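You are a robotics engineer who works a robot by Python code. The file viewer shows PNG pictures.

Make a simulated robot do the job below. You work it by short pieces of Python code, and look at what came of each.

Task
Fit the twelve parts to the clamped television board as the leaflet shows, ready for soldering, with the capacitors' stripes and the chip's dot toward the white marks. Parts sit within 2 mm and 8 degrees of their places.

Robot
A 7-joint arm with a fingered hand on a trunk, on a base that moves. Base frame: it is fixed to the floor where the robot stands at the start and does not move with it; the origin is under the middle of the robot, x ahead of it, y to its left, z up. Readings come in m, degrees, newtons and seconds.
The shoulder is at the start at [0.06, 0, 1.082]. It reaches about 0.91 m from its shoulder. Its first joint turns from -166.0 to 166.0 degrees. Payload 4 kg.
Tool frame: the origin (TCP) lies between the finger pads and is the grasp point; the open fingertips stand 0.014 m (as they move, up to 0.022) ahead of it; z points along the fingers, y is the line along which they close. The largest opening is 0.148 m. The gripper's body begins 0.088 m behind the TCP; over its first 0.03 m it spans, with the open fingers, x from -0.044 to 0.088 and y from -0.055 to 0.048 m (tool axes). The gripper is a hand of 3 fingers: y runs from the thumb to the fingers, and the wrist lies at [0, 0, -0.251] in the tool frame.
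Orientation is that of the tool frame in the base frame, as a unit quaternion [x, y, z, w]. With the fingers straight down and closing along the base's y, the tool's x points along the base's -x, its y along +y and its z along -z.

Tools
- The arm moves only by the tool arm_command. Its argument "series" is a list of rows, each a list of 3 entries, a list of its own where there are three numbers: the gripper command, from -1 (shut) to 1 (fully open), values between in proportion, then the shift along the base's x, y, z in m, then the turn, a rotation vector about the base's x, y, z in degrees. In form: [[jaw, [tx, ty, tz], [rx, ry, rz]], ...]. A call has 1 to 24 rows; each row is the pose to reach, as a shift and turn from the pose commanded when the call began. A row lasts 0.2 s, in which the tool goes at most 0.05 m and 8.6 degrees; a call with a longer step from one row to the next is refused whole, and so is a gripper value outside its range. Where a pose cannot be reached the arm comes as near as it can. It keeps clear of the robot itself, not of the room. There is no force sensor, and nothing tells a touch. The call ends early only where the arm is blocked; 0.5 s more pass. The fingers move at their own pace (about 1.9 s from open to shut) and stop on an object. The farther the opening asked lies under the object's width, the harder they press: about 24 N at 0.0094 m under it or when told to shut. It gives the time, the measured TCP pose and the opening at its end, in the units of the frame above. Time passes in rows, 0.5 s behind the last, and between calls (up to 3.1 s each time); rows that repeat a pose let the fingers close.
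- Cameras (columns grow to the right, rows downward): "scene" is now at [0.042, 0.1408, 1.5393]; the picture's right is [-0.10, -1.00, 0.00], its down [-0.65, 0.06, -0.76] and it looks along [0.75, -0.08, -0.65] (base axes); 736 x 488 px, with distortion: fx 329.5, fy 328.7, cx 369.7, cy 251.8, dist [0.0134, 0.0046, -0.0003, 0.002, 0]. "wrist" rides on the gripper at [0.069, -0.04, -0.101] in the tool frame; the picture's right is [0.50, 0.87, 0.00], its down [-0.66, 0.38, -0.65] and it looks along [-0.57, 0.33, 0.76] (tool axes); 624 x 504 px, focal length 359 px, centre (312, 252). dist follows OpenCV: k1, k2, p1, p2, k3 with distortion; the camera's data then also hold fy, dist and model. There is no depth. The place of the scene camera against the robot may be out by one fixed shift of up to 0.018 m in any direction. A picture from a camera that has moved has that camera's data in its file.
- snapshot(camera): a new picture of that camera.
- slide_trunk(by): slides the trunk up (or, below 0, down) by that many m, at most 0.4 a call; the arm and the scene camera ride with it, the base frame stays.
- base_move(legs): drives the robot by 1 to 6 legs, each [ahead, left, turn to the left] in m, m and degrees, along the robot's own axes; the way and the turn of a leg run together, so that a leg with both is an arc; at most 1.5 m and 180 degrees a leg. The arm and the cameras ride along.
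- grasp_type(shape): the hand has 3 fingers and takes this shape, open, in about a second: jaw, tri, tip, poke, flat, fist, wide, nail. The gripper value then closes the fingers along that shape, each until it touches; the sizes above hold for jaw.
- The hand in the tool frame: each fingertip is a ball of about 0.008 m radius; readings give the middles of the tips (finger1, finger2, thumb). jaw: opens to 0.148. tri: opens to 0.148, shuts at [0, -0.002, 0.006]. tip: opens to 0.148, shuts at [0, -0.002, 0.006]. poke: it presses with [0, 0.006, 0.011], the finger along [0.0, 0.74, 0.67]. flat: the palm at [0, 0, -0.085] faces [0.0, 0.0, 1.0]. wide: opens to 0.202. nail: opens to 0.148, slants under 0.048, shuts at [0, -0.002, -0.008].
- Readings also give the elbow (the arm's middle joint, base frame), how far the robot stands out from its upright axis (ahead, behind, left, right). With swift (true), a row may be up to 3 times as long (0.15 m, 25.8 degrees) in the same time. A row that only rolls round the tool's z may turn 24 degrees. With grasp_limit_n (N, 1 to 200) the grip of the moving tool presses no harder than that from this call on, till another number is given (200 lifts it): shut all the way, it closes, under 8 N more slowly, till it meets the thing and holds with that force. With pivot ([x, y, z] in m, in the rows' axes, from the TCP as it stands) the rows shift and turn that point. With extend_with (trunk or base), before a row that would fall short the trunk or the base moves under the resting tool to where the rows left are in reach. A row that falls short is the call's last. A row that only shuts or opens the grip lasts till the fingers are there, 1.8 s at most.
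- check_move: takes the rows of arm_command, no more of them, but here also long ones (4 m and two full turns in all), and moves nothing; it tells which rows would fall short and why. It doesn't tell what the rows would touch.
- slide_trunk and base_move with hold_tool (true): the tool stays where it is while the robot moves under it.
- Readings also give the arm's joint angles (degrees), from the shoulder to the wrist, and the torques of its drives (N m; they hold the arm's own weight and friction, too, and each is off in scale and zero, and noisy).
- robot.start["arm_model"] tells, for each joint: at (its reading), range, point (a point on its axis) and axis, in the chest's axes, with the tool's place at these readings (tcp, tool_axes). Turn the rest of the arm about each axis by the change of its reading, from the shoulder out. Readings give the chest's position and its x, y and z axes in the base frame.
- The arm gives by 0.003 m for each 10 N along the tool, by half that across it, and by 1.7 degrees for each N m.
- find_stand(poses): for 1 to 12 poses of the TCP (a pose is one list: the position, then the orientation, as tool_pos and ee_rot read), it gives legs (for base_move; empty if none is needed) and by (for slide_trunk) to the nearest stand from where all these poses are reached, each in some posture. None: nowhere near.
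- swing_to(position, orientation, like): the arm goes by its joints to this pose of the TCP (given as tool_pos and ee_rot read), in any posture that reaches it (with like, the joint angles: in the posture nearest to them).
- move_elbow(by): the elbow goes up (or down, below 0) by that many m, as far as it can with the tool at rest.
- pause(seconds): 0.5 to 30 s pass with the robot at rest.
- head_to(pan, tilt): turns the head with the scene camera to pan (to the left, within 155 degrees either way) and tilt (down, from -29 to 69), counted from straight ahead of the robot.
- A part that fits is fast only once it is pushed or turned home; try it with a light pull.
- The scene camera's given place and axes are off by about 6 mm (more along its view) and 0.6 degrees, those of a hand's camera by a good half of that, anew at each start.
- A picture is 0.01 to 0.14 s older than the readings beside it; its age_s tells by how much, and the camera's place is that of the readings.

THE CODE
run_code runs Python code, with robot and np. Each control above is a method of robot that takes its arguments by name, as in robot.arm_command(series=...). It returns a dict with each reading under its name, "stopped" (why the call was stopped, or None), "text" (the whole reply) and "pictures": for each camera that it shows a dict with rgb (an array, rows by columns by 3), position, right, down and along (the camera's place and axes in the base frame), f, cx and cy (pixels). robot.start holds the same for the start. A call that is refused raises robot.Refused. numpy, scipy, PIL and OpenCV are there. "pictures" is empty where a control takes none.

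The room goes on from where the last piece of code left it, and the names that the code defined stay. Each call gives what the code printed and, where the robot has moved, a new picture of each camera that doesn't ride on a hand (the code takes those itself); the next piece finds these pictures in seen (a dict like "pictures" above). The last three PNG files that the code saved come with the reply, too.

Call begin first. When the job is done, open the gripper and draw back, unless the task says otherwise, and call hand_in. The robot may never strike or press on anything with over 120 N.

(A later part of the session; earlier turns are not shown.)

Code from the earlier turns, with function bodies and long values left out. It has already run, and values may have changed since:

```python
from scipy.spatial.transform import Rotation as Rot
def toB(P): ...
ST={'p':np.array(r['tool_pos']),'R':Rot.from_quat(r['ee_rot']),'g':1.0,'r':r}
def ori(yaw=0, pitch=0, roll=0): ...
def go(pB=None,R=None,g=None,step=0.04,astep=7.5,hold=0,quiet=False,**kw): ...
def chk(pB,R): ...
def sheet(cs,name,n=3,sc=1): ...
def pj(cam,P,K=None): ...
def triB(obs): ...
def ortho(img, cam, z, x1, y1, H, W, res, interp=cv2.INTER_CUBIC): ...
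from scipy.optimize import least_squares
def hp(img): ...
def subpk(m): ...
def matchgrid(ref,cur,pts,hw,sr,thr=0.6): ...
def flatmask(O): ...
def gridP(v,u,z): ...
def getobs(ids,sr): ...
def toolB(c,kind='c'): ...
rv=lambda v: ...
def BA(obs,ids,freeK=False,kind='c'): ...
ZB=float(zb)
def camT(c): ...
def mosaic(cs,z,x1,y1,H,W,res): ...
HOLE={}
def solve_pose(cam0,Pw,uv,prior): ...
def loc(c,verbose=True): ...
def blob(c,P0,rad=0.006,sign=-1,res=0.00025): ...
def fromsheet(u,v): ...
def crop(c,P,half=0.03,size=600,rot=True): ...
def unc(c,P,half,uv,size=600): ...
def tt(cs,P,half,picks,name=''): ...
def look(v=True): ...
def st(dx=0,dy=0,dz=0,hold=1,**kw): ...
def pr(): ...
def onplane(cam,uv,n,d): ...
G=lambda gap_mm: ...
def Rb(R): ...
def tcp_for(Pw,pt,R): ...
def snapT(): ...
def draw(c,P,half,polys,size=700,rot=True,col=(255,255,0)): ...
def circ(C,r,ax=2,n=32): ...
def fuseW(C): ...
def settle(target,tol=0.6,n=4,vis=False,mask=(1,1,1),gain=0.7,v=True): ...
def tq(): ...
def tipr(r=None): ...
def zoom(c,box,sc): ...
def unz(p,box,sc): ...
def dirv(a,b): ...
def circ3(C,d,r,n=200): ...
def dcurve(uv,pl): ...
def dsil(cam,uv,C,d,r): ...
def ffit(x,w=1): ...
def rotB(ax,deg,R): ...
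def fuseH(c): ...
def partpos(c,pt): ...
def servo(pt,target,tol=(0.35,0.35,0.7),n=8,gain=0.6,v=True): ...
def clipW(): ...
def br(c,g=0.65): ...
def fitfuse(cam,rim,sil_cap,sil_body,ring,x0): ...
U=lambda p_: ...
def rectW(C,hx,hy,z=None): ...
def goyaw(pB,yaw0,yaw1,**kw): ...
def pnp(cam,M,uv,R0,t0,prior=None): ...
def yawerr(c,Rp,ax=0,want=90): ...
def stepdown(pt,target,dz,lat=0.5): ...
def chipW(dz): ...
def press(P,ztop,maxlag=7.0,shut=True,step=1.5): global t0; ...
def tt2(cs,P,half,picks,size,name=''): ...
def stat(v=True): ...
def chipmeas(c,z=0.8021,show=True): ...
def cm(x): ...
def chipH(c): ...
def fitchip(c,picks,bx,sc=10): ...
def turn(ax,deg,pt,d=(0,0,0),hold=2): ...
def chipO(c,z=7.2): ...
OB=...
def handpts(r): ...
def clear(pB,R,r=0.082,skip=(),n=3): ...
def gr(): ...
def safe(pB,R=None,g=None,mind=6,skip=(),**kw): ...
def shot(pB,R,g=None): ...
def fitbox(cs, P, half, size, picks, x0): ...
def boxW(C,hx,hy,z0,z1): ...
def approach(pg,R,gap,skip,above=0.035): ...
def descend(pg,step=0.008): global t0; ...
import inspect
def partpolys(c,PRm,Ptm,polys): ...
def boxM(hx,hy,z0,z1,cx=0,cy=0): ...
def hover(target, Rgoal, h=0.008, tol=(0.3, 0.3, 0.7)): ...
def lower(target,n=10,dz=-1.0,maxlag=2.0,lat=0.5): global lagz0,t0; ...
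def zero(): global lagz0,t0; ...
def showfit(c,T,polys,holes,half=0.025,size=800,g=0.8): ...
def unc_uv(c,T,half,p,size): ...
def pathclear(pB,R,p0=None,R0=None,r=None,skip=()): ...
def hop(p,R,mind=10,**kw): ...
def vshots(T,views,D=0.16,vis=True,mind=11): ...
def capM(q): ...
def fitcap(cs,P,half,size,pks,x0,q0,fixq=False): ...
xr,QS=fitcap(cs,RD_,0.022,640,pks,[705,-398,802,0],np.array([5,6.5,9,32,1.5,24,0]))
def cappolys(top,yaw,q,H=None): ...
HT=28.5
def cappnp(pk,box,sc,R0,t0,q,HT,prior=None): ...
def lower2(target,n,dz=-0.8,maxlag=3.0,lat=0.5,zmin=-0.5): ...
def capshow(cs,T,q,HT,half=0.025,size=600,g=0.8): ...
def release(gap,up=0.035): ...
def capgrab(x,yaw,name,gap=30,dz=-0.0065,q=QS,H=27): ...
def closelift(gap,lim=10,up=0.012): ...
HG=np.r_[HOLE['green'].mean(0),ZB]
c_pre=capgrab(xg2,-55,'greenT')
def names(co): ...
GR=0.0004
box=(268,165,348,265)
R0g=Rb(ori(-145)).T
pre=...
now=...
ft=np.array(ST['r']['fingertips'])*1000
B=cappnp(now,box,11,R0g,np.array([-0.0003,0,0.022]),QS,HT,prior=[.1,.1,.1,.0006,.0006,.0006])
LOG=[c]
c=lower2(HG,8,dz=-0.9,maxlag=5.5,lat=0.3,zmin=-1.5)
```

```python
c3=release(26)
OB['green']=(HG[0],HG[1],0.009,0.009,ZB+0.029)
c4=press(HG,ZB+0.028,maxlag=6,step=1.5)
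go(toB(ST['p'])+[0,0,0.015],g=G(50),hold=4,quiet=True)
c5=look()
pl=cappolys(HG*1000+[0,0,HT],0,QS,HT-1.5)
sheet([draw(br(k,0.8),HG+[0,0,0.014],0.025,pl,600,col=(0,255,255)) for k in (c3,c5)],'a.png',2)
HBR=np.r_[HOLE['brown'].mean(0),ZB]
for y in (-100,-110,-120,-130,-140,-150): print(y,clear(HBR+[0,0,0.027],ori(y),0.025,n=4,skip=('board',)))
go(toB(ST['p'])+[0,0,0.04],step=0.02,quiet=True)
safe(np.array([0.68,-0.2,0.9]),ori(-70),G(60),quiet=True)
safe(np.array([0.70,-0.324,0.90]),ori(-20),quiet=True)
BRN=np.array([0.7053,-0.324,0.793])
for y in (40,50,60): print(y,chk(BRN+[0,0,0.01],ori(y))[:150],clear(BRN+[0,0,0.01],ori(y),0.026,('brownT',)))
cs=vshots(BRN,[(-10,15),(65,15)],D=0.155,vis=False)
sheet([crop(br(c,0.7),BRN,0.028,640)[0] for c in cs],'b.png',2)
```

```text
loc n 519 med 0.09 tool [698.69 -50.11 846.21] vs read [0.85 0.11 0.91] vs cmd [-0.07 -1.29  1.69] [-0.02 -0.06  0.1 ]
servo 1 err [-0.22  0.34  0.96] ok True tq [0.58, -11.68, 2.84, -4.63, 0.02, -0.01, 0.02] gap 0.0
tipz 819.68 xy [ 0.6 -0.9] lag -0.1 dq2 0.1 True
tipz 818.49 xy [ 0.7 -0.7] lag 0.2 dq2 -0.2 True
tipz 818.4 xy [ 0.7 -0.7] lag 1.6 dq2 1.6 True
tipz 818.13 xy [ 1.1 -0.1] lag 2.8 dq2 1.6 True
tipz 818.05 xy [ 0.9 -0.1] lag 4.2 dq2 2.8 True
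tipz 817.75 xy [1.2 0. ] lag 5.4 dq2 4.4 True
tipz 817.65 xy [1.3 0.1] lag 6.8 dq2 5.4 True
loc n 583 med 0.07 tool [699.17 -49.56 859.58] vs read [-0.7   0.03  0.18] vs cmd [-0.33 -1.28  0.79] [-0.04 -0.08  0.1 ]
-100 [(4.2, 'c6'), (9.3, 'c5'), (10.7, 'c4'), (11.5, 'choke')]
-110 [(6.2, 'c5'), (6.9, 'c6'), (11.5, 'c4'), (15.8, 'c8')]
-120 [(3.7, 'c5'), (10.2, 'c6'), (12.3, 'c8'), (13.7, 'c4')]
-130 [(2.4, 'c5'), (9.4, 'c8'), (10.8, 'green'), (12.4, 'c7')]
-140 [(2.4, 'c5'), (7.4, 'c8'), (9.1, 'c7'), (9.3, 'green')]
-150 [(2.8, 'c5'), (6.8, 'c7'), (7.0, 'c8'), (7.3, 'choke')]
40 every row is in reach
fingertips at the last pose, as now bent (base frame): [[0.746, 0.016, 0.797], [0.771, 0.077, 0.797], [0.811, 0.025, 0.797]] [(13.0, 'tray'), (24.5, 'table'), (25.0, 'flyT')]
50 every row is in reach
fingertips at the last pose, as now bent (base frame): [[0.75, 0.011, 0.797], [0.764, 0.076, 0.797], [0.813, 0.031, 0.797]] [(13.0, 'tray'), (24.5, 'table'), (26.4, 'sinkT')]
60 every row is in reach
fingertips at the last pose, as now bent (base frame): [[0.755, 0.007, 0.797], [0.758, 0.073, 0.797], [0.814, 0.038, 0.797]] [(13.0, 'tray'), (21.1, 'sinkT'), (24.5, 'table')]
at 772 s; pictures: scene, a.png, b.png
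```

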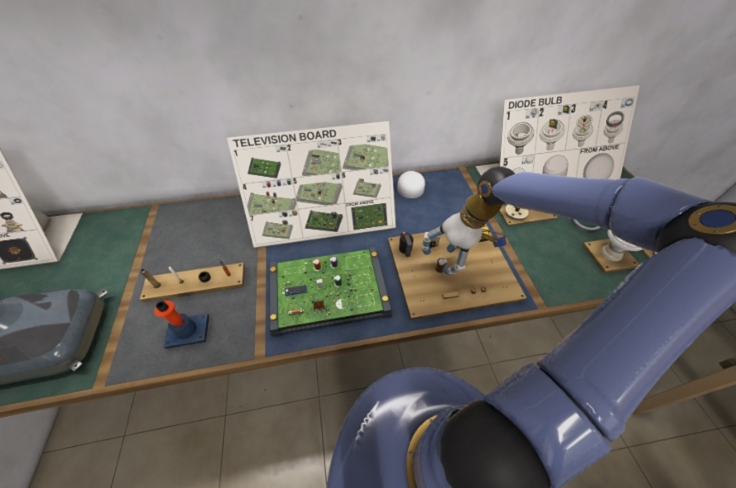

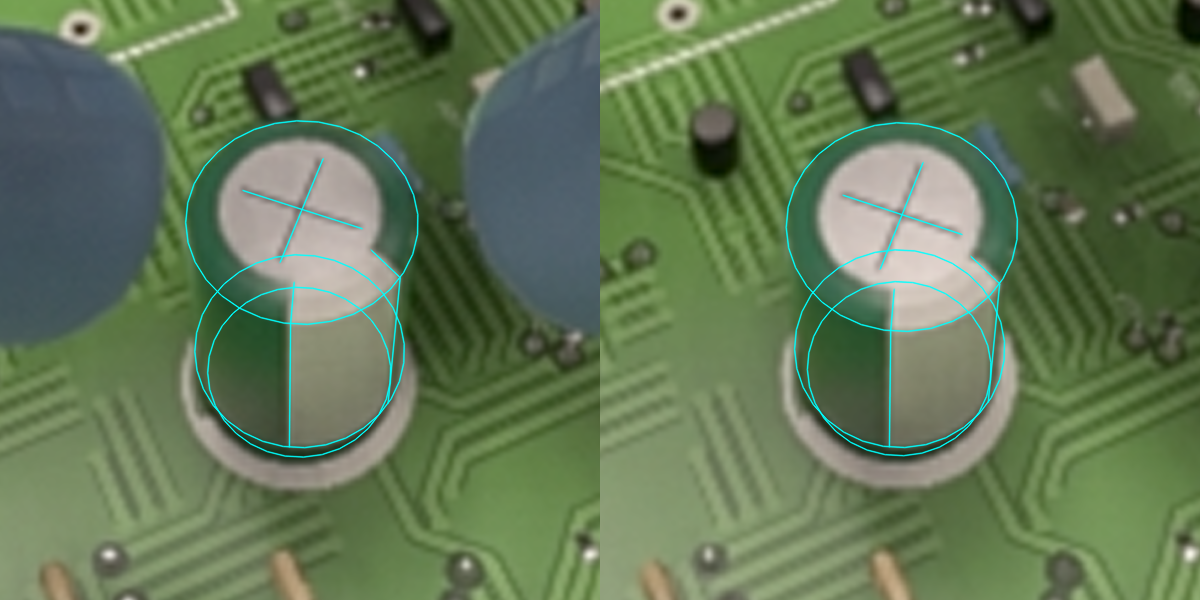

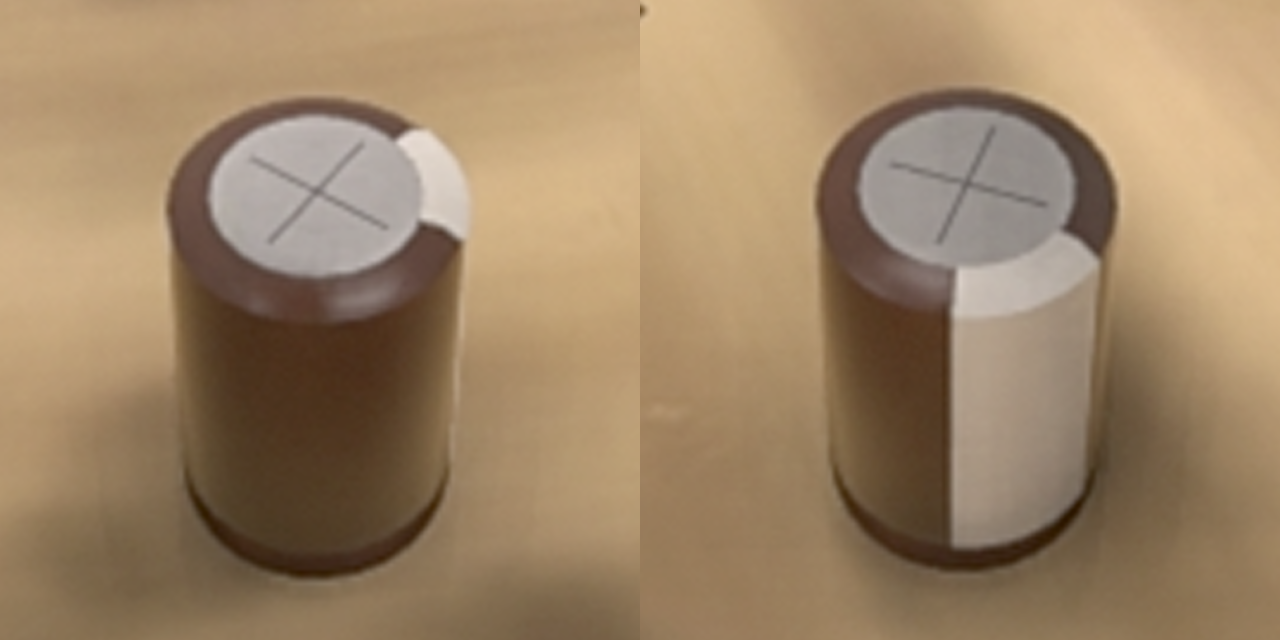

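```python
pks=[{'c':(318,191),45:(388,228),135:(364,142),225:(250,157),315:(269,243),'im':(417,219),'ip':(394,139),'sm':(462,240)},
{'c':(328,184),45:(297,244),135:(408,205),225:(354,125),315:(250,163),'im':(315,267),'ip':(423,228),'sm':(312,317),'sp':(458,260),'bm':(311,548),'bp':(445,484)}]
xn,QB=fitcap(cs,BRN,0.028,640,pks,[705,-324,811,180],QS*[1.38,1.38,1.38,1,1.3,1.35,1])
sheet([draw(br(c,0.7),BRN,0.028,cappolys(xn[:3],xn[3],QB,35),640) for c in cs],'b.png',2)
OB['brownT']=(xn[0]/1000,xn[1]/1000,0.0125,0.0125,xn[2]/1000)
c_pre=capgrab(xn,60,'brownT',gap=37,dz=-0.0075,q=QB,H=35)
```

```text
top [ 705.96 -323.91  808.96] yaw 180.4 q [ 6.92  8.85 12.57 31.49  1.22 31.17 -0.06] off [-0.  -0.   0.6  0.   0.  -0.6] res 0.64
clear [(11.5, 'tray'), (19.7, 'sinkT'), (23.0, 'table')]
settle 2 [ 1.13  0.63 -0.66] cmd-target [-0.    0.14 -0.26]
settle 3 [-1.48 -0.49 -1.16] cmd-target [-0.5   1.21 -0.74]
dq [ 0.2 -0.2  0.1  0.4  0.1 -0.  -0.1]
[ 704.4755 -324.3958  800.3   ] [ 705.4588 -322.7008  800.7221] (array([27. , 26.1, 25.6]), array([5.9, 5.2, 5.9]), 0.0368)
at 780 s; pictures: scene, b.png, a.png
```

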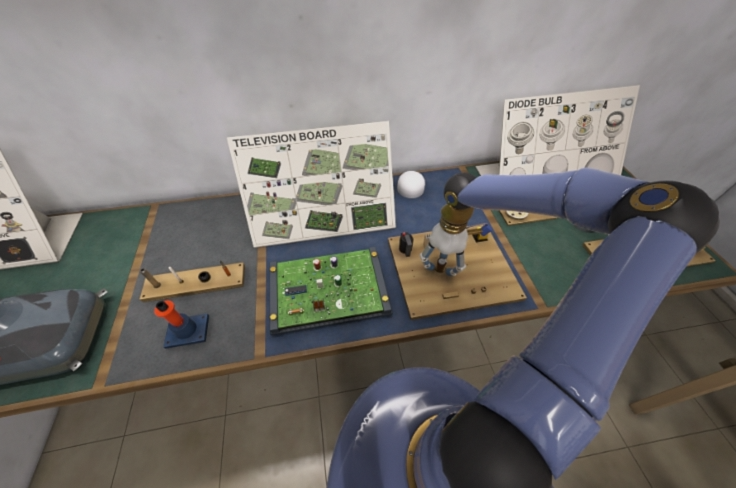

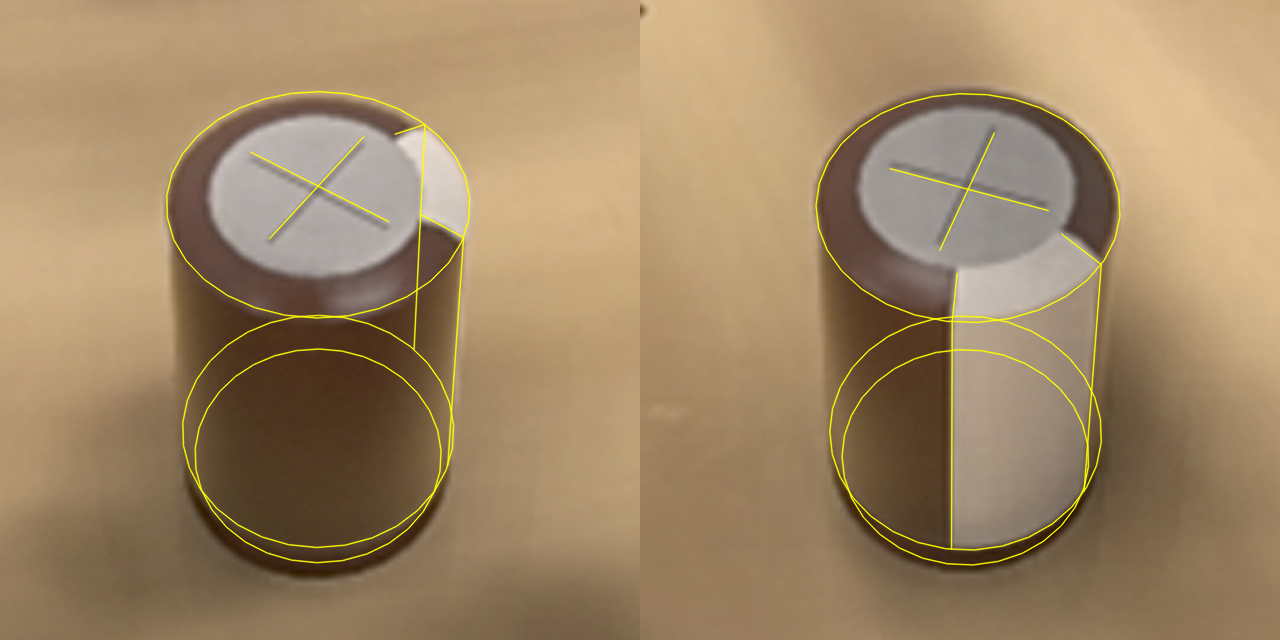

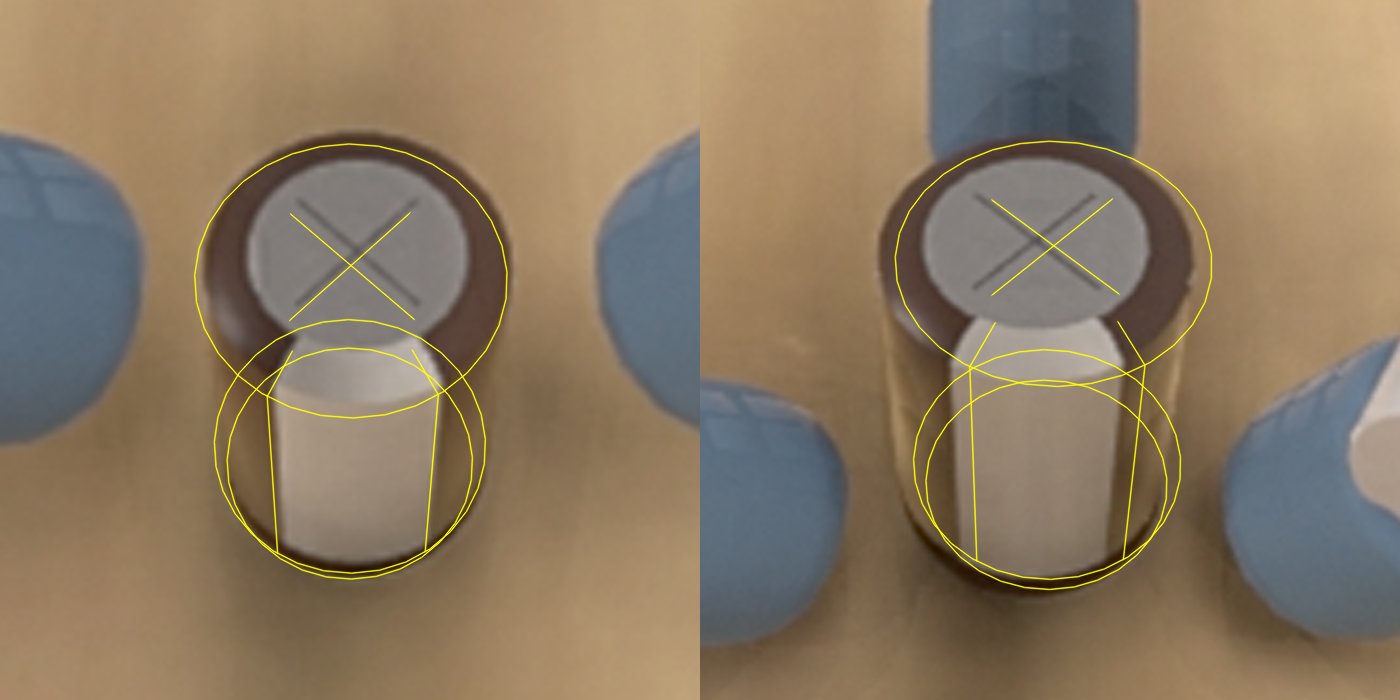

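```python
st(0,0,2.5,hold=2);c_pre=snapT();print(c_pre['tool'][1]*1000)
c1,c2=closelift(14)
box=(257,140,367,290)
sheet([zoom(br(k,0.7),box,5.5) for k in (c_pre,c1,c2)],'a.png',3)
```

```text
[ 704.9348 -323.7332  803.7   ]
(array([17.4, 16.2, 18. ]), array([4.8, 5.9, 4.8]), 0.0222) [ 0.   0.   0.1  0.1  0.   0.1 -0.1] [ 704.8461 -323.6868  803.5   ]
(array([17.4, 16.2, 18.7]), array([4.8, 5.9, 5.1]), 0.022) [ 0.  -0.1  0.3 -0.1  0.2  0.2 -0.1]
at 785 s; pictures: scene, a.png
```

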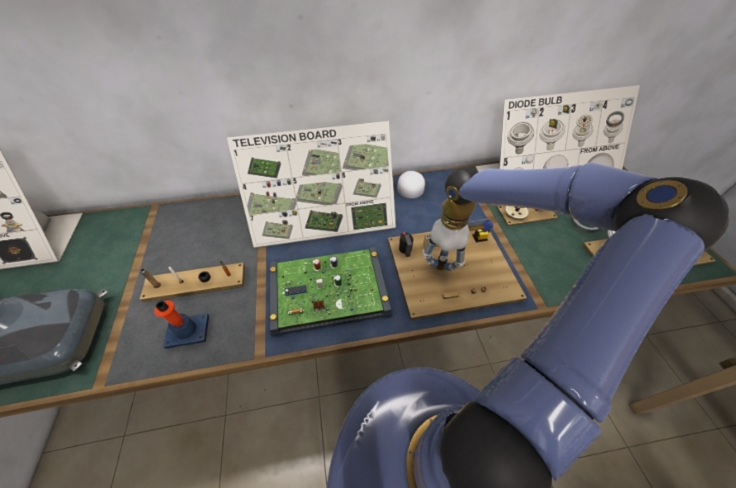

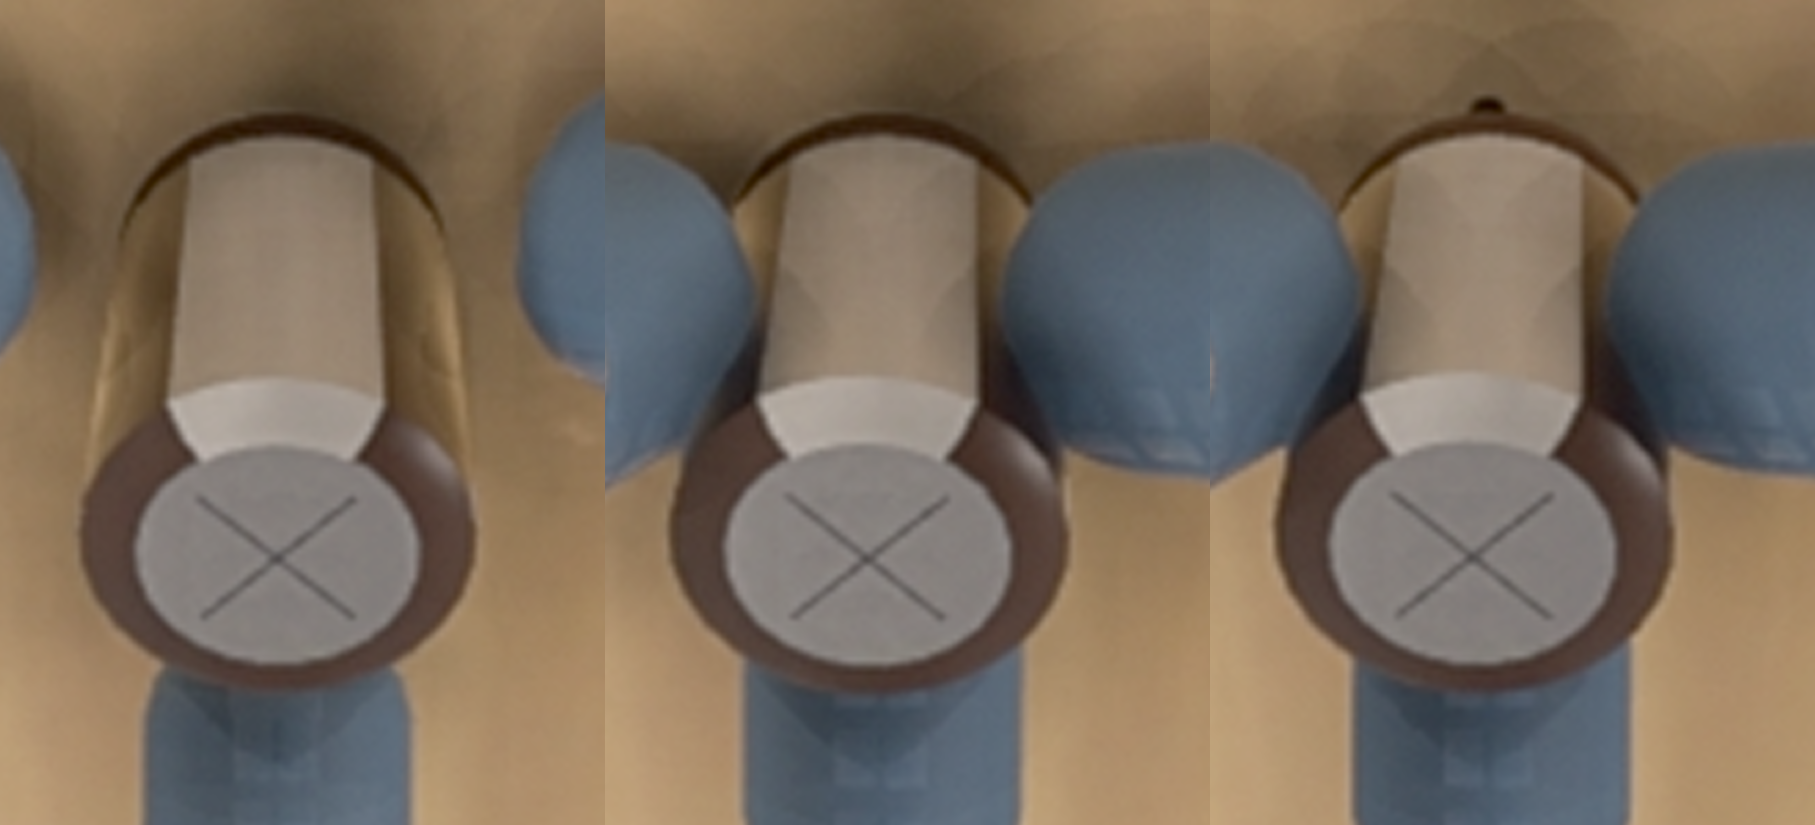

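```python
del OB['brownT']
go(toB(ST['p'])+[0,0,0.085],step=0.015,quiet=True)
safe(np.array([0.65,-0.2,0.905]),ori(-30),quiet=True,step=0.03)
safe(HBR+[0,0,0.11],ori(-120),quiet=True,step=0.03)
safe(HBR+[0,0,0.052],quiet=True,step=0.015,hold=2)
c=look();print(tipr())
box=(262,152,352,272)
sheet([zoom(br(c_pre,0.7),box,10),zoom(br(c,0.8),box,10)],'a.png',2)
```

```text
loc n 425 med 0.11 tool [639.12 -49.65 843.73] vs read [0.18 0.36 0.23] vs cmd [-0.38 -0.39  1.37] [ 0.08 -0.05  0.26]
(array([17.4, 17.4, 18.7]), array([4.8, 5.6, 5.1]), 0.0219)
at 793 s; pictures: scene, a.png
```

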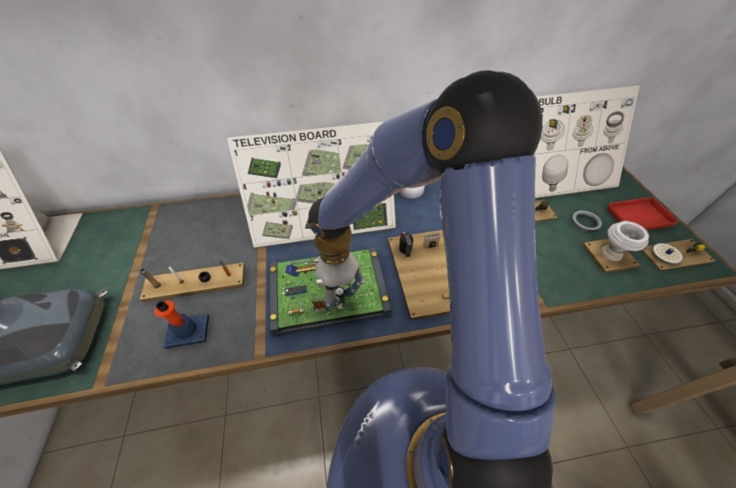

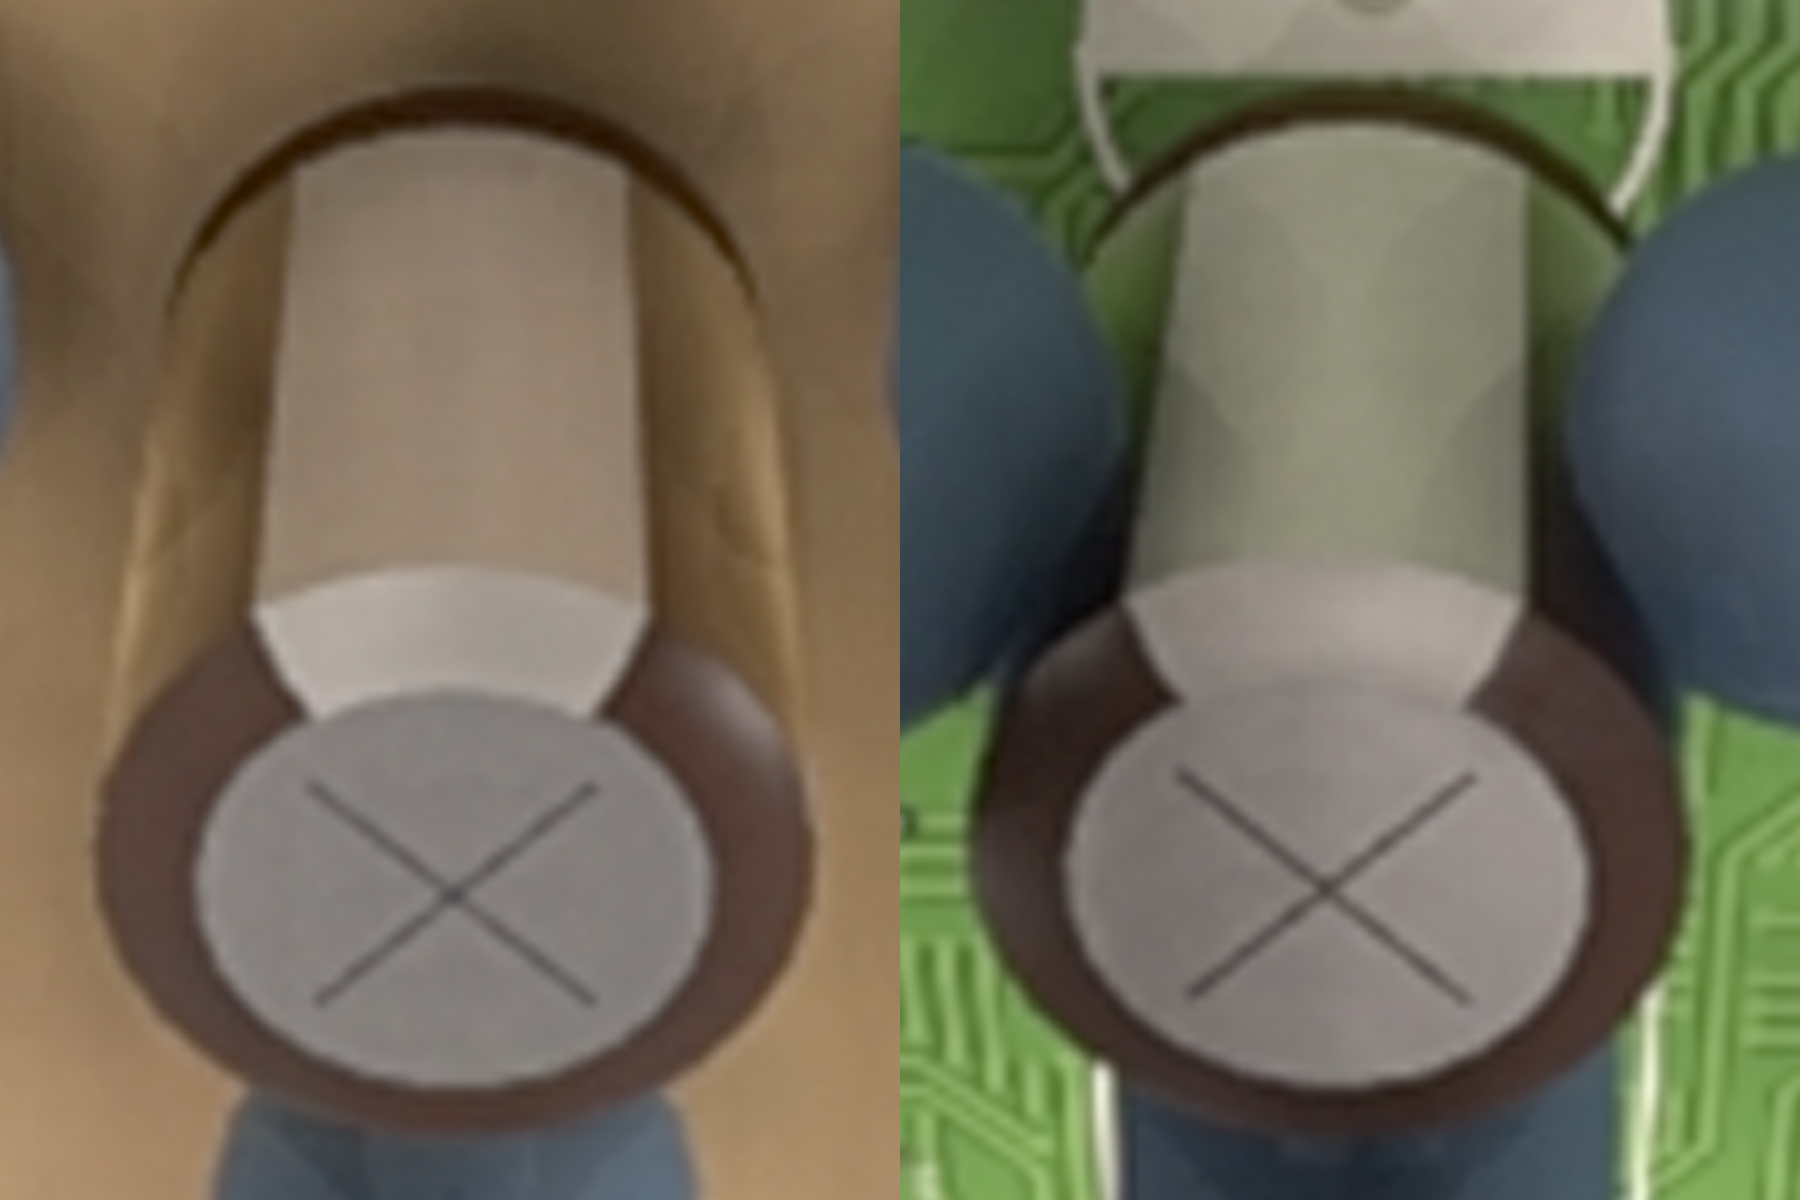

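```python
pre={'c':(453,894),45:(598,786),135:(306,781),225:(316,1004),315:(594,1004),'im':(594,718),'ip':(315,718),'sm':(649,611),'sp':(253,608),'bm':(628,170),'bp':(297,168)}
now={'c':(427,888),45:(577,774),135:(276,770),225:(289,998),315:(572,1002),'im':(564,709),'ip':(281,703),'sm':(629,599),'sp':(222,597),'bm':(627,172),'bp':(290,166)}
_,Mc=crop(c_pre,BRN,0.028,640)
pk3={k:tuple(unz(v,box,10)*Mc[0,0]+Mc[:,2]) for k,v in pre.items()}
xn2,QB=fitcap(cs+[c_pre],BRN,0.028,640,pks+[pk3],xn,QB)
HB=36.5
R0b=Rb(ori(-120)).T
A=cappnp(pre,box,10,R0b,np.array([0,0,0.029]),QB,HB)
B=cappnp(now,box,10,R0b,np.array([0,0,0.029]),QB,HB)
ft=np.array(ST['r']['fingertips'])*1000;print(ft.mean(0))
```

```text
top [ 705.28 -324.    810.06] yaw 179.9 q [ 6.87  8.82 12.55 30.98  1.26 31.02 -0.1 ] off [-0.  -0.3  1.  -0.4  0.3 -0.1  0.5 -0.1 -0.9] res 0.94
pos [ 0.36 -0.05 29.06] rot [-0.   0.   0.2] res 0.39 sd [0.2 0.2 0.3] [0.21 0.15 0.38]
pos [ 0.78 -0.24 27.8 ] rot [-1.9 -0.4 -0.1] res 0.26 sd [0.2 0.2 0.3] [0.2  0.15 0.37]
[-0.0333 -0.3     5.1667]
at 793 s; pictures: none, as the robot has not moved
```

```python
PR,Pt=cappnp(now,box,10,R0b,np.array([0.0,0,0.0283]),QB,HB,prior=[.1,.1,.1,.001,.001,.0006])
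c=hover(HBR,np.eye(3),h=0.0078,tol=(.25,.25,.7));zero()
LOG=[c]
c=lower2(HBR,14,maxlag=4.2,zmin=-0.5)
capshow([LOG[0],LOG[-3],LOG[-1]],HBR,QB,HB,half=0.032)
```

```text
pos [ 0.69 -0.2  27.97] rot [-1.8 -0.3 -0.1] res 0.29 sd [0.2 0.2 0.3] [0.18 0.14 0.31]
rot fix [ 1.13  1.48 -0.36]
servo 7 err [-0.62 -0.4  -0.  ] ok True tq [0.56, -10.3, 3.07, -3.92, 0.02, -0.02, 0.02] gap 0.0221
rot left [-0.04  0.23 -0.13]
lag0 0.81
part [-0.22 -0.32  6.74] lag [-0.1 -1.6  0.6] dq [-0.   0.  -0.   0.5  0.   0.1] (array([17.4, 17.4, 18.7]), array([4.8, 5.6, 5.1]), 0.0221)
part [-0.34 -0.32  6.75] lag [-0.3 -1.7  1.4] dq [-0.1  0.2 -0.   0.5  0.1  0.2] (array([17.4, 17.4, 18.7]), array([4.8, 5.6, 5.1]), 0.0221)
part [-0.18 -0.31  5.82] lag [-0.3 -1.9  1.2] dq [-0.1  0.5 -0.1  0.4  0.1  0.1] (array([17.4, 17.4, 18.7]), array([4.8, 5.6, 5.1]), 0.0221)
part [-0.13 -0.31  5.22] lag [-0.3 -2.   1.4] dq [-0.1  0.6 -0.2  0.5  0.  -0. ] (array([17.4, 17.4, 18.7]), array([4.8, 5.6, 5.1]), 0.0221)
part [0.04 0.15 5.11] lag [-0.2 -1.7  2.1] dq [-0.5  0.8  0.2  0.4  0.1 -0.2] (array([17.4, 17.4, 18.7]), array([4.8, 5.6, 5.1]), 0.0217)
part [ 0.07 -0.06  4.81] lag [-0.2 -1.9  2.6] dq [-0.   1.4 -0.2  1.   0.1 -0.2] (array([17.4, 17.4, 18.7]), array([4.8, 5.6, 5.1]), 0.022)
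part [0.23 0.21 4.75] lag [ 0.  -1.6  3.4] dq [-0.4  1.7  0.   0.8  0.1 -0.5] (array([17.4, 17.4, 18. ]), array([4.8, 5.6, 5.1]), 0.0221)
part [0.27 0.26 2.54] lag [ 0.2 -1.5  2. ] dq [ 0.1  1.6 -0.8  1.  -0.1 -0.2] (array([17.4, 17.4, 18. ]), array([4.8, 5.6, 5.1]), 0.0224)
part [0.22 0.21 2.54] lag [ 0.3 -1.4  2.8] dq [ 0.1  1.4 -0.7  1.  -0.1 -0.1] (array([17.4, 17.4, 18. ]), array([4.8, 5.6, 5.1]), 0.0224)
part [-0.27  0.18  1.8 ] lag [-0.2 -1.3  2.8] dq [-0.1  1.7 -0.9  2.  -0.   0.1] (array([17.4, 17.4, 18. ]), array([4.8, 5.6, 5.1]), 0.0224)
part [-0.07  0.01  0.33] lag [-0.1 -1.4  2.1] dq [-0.1  1.9 -1.   1.1 -0.1  0.1] (array([17.4, 17.4, 18. ]), array([4.8, 5.6, 5.1]), 0.0224)
part [ 0.01 -0.05 -0.57] lag [-0.  -1.4  2. ] dq [ 0.   2.1 -1.   1.5 -0.1  0.1] (array([17.4, 17.4, 18. ]), array([4.8, 5.6, 5.1]), 0.0224)
at 804 s; pictures: scene, a.png
```

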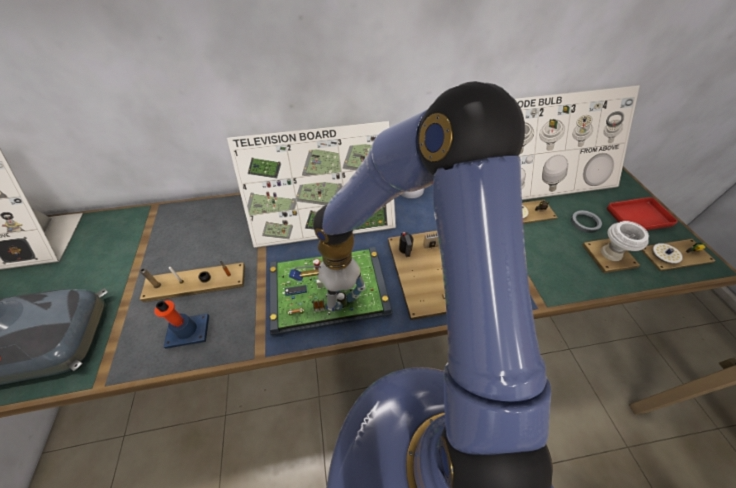

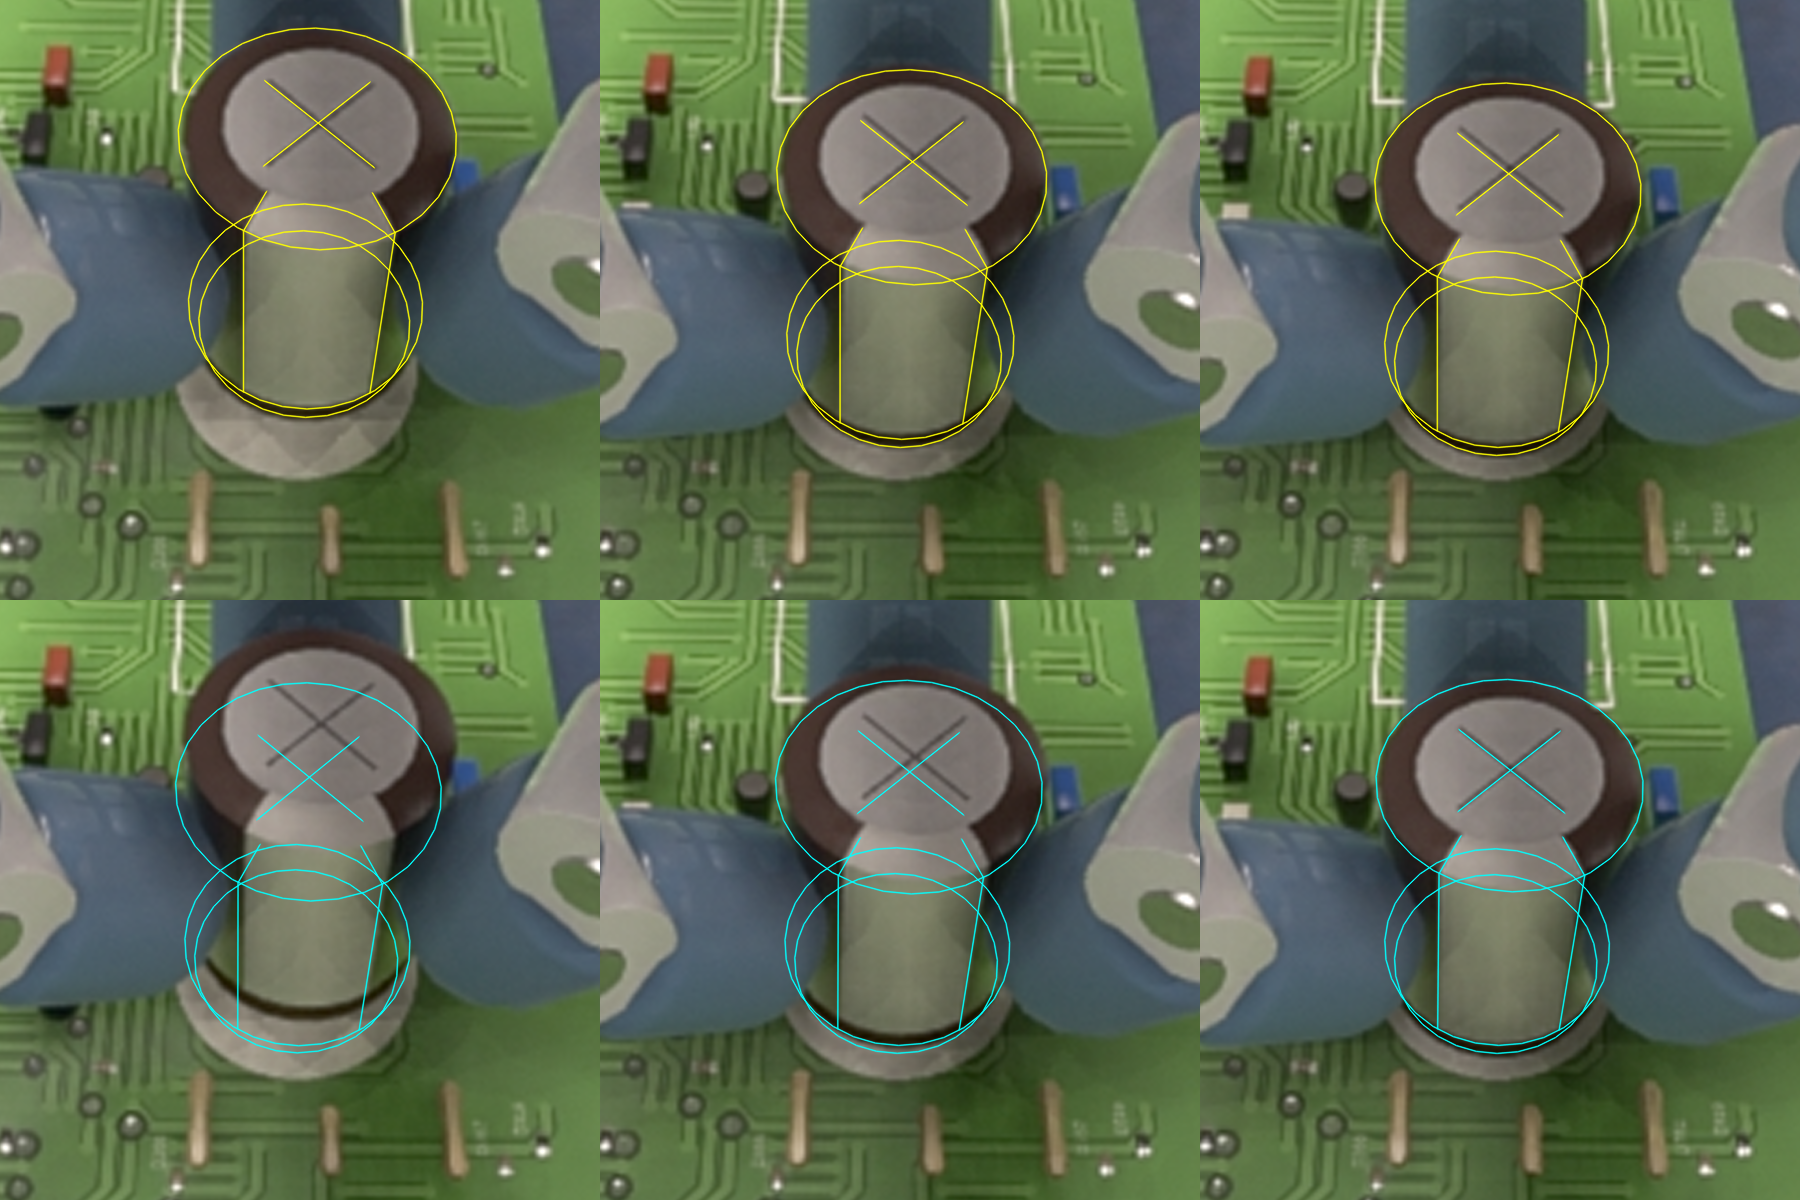

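```python
c=lower2(HBR,4,dz=-0.9,maxlag=4.2,lat=0.2,zmin=-2.0)
c3=release(33,up=0.04)
OB['brown']=(HBR[0],HBR[1],0.0125,0.0125,ZB+0.0367)
c4=press(HBR,ZB+0.036,maxlag=6,step=1.5)
go(toB(ST['p'])+[0,0,0.015],g=G(50),hold=4,quiet=True)
c5=look()
pl=cappolys(HBR*1000+[0,0,HB],0,QB,HB-1.5)
sheet([draw(br(k,0.8),HBR+[0,0,0.018],0.032,pl,600,col=(0,255,255)) for k in (c3,c5)],'a.png',2)
go(toB(ST['p'])+[0,0,0.035],step=0.02,quiet=True)
safe(np.array([0.70,-0.2,0.91]),ori(-90),G(60),quiet=True)
safe(np.array([0.76,-0.324,0.91]),ori(-90),quiet=True)
SK=np.array([0.789,-0.324,0.797])
cs=vshots(SK,[(-125,12),(-50,20),(40,20)],D=0.165,vis=False)
sheet([crop(br(c,0.7),SK,0.04,660)[0] for c in cs],'b.png',3)
```

```text
part [-0.03  0.09 -0.8 ] lag [-0.1 -1.4  2.7] dq [-0.1  2.1 -0.6  1.8 -0.1  0. ] (array([17.4, 17.4, 18. ]), array([4.8, 5.6, 5.1]), 0.0225)
part [-0.01  0.13 -0.85] lag [-0.1 -1.3  3.6] dq [-0.3  2.6 -0.5  1.8  0.1 -0.2] (array([17.4, 17.4, 18. ]), array([4.8, 5.6, 5.1]), 0.0225)
part [ 0.    0.17 -1.09] lag [-0.1 -1.2  4.2] dq [-0.5  3.6 -1.   2.2  0.  -0.4] (array([17.4, 17.4, 18. ]), array([4.8, 5.6, 5.1]), 0.0224)
part [-0.01  0.22 -1.08] lag [-0.1 -1.1  5.1] dq [-0.3  3.4 -0.9  2.2  0.1 -0.2] (array([17.4, 17.4, 18. ]), array([4.8, 5.6, 5.1]), 0.0226)
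loc n 456 med 0.1 tool [639.48 -49.45 855.79] vs read [-0.11 -0.9   0.19] vs cmd [-0.67 -0.25  0.57] [0.05 0.09 0.12]
servo 2 err [ 0.26  0.29 -0.19] ok True tq [0.46, -9.94, 2.94, -4.3, -0.02, 0.0, 0.06] gap 0.0
tipz 826.9 xy [ 0.4 -0.2] lag 0.2 dq2 -0.0 True
tipz 826.63 xy [ 0.4 -0. ] lag 1.5 dq2 0.3 True
tipz 826.44 xy [0.6 0. ] lag 2.8 dq2 1.3 True
tipz 826.39 xy [0.5 0.1] lag 4.2 dq2 2.3 True
tipz 826.17 xy [0.9 0. ] lag 5.5 dq2 3.6 True
tipz 826.01 xy [ 1.1 -0. ] lag 6.8 dq2 4.3 True
loc n 498 med 0.1 tool [640.17 -50.84 868.83] vs read [-0.36  0.22  0.53] vs cmd [ 0.55 -2.02  0.55] [0.02 0.16 0.13]
at 834 s; pictures: scene, a.png, b.png
```

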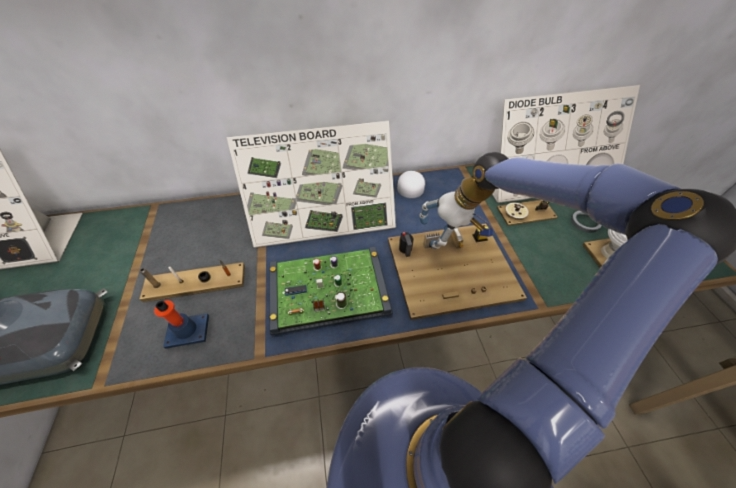

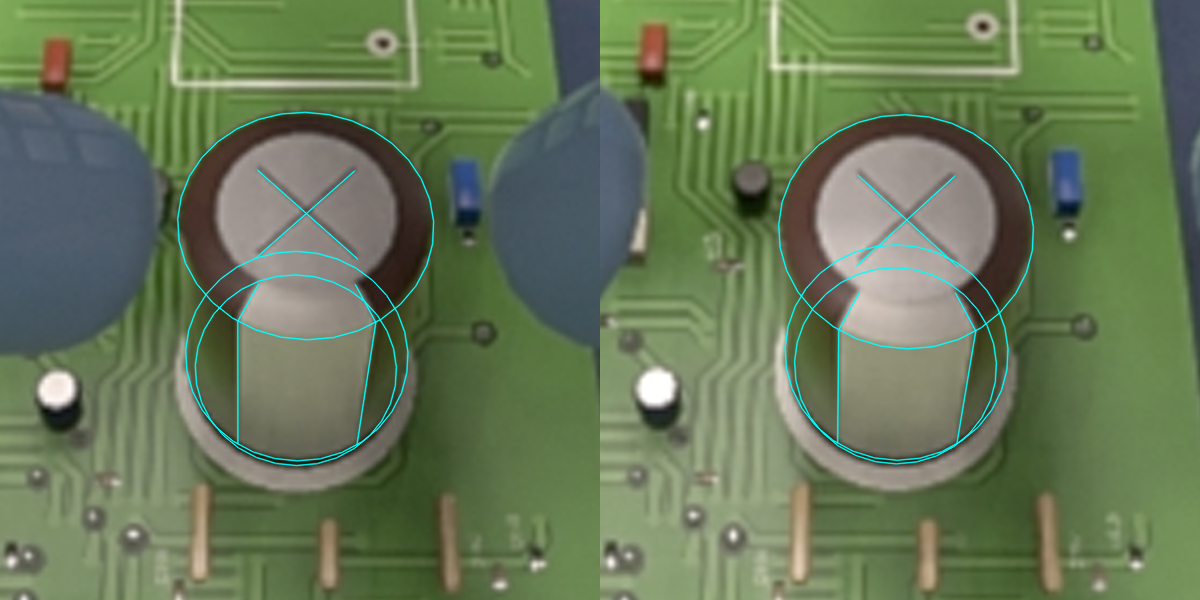

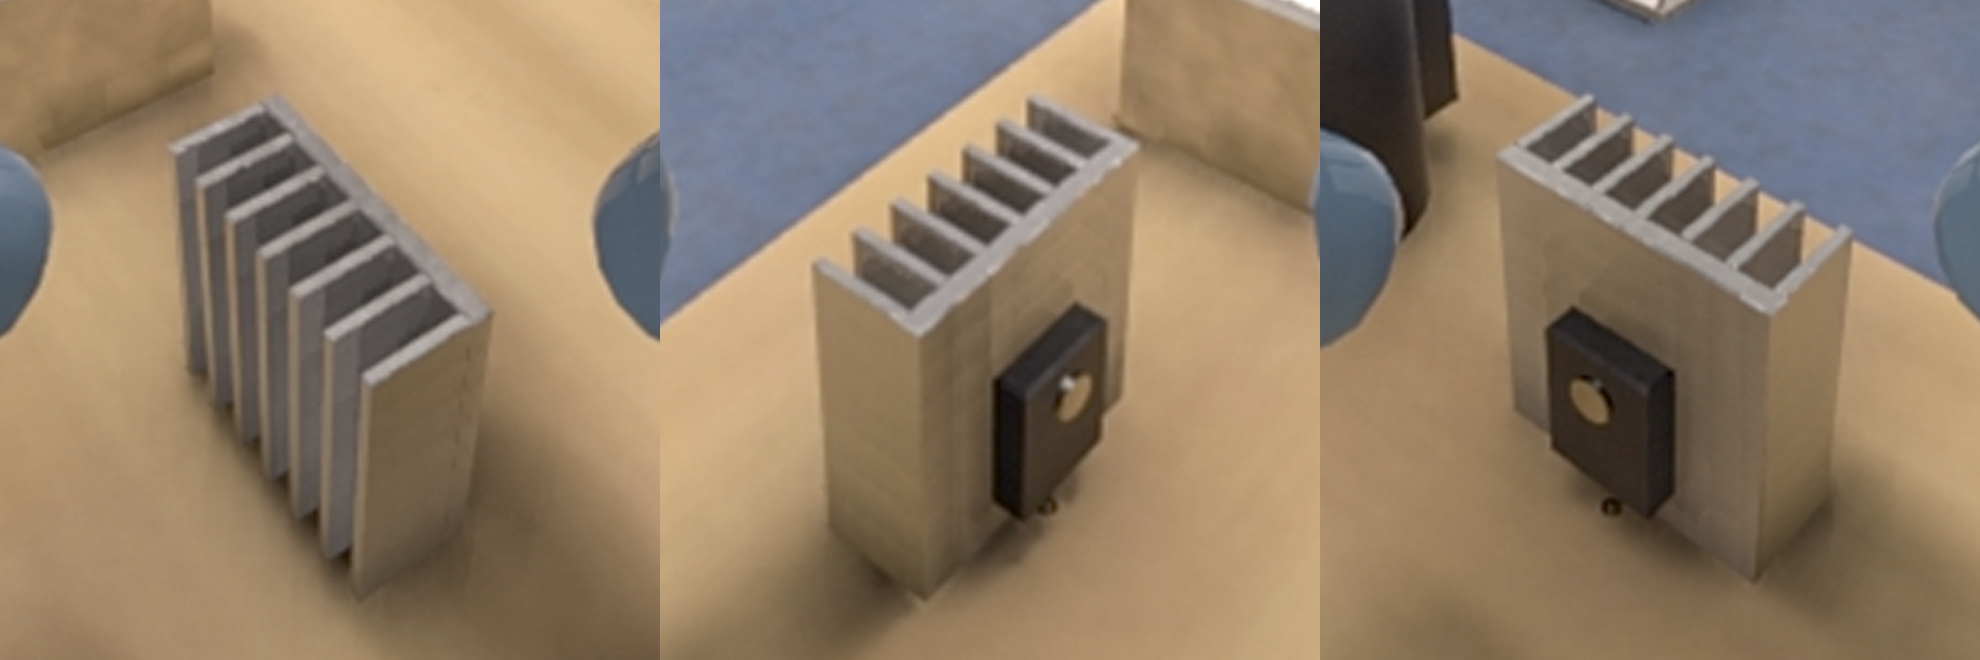

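```python
pk=[[(1,1,1,370,385),(1,1,0,360,600),(-1,1,1,492,313),(-1,1,0,467,522),(1,-1,1,168,149),(1,-1,0,187,368),(-1,-1,1,276,95)],
[(-1,1,1,260,336),(-1,1,0,264,600),(1,1,1,152,263),(1,1,0,168,523),(-1,-1,1,480,146),(-1,-1,0,462,400),(1,-1,1,374,94)],
[(-1,-1,1,451,314),(-1,-1,0,436,580),(-1,1,1,176,154),(-1,1,0,194,408),(1,-1,1,533,231),(1,-1,0,511,495),(1,1,1,268,93)]]
def fitbox2(cs,P,half,size,picks,x0,extra={}):
    n=len(cs);ne=len(extra)
    def f(x):
        o=[];Rz=Rot.from_euler('z',x[6],degrees=True).as_matrix()
        for j,(c,pk) in enumerate(zip(cs,picks)):
            cam=(c['cam'][0],c['cam'][1]+x[7+3*j:10+3*j]/1000)
            for sx,sy,t,u,v in pk:
                o+=list((pj(cam,(Rz@[sx*x[2],sy*x[3],0]+[x[0],x[1],x[5] if t else x[4]])/1000)-unc(c,P,half,(u,v),size)[1])/0.4)
            for i,(k,w) in enumerate(extra.items()):
                if w[j] is not None: o+=list((pj(cam,(Rz@x[7+3*n+3*i:10+3*n+3*i]+[x[0],x[1],x[4]])/1000)-unc(c,P,half,w[j],size)[1])/0.4)
        return np.r_[o,x[7:7+3*n]/0.7]
    s=least_squares(f,np.r_[x0,0,np.zeros(3*n+3*ne)]);x=s.x
    print('c,h,z,yaw',x[:7].round(2),'off',x[7:7+3*n].round(1),'res',(np.abs(s.fun[:-3*n]).max()*.4).round(2))
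    E={k:x[7+3*n+3*i:10+3*n+3*i] for i,k in enumerate(extra)}
    for k in E: print(k,E[k].round(2))
    return x[:7],E
xs,E=fitbox2(cs,SK,0.04,660,pk,[790,-324,8,20,775,818],{'hole':[None,(387,507),(291,507)],'trTopL':[None,(361,392),(227,327)],'trTopR':[None,(446,320),(326,392)],'trBotL':[None,(362,520),(232,447)],'trBotR':[None,(441,437),(327,517)]})
pl=boxW([xs[0]/1000,xs[1]/1000,0],xs[2]/1000,xs[3]/1000,xs[4]/1000,xs[5]/1000)
sheet([draw(br(c,0.7),SK,0.04,pl,660,col=(255,0,0)) for c in cs],'b.png',3)
print(HOLE['sink']*1000)
```

```text
c,h,z,yaw [ 790.54 -324.62    8.02   19.87  773.77  816.82    0.04] off [ 0.4  0.1  0.5  0.2 -0.5  0.4 -0.5  0.4 -0.9] res 1.37
hole [-10.77   0.11  -0.72]
trTopL [-12.49   7.75  26.94]
trTopR [-12.96  -7.44  27.09]
trBotL [-12.85   7.91   6.18]
trBotR [-13.11  -7.77   6.6 ]
[[ 703.4262  -93.241 ]
 [ 703.4428 -125.2157]
 [ 690.9194 -109.2387]]
at 834 s; pictures: b.png
```

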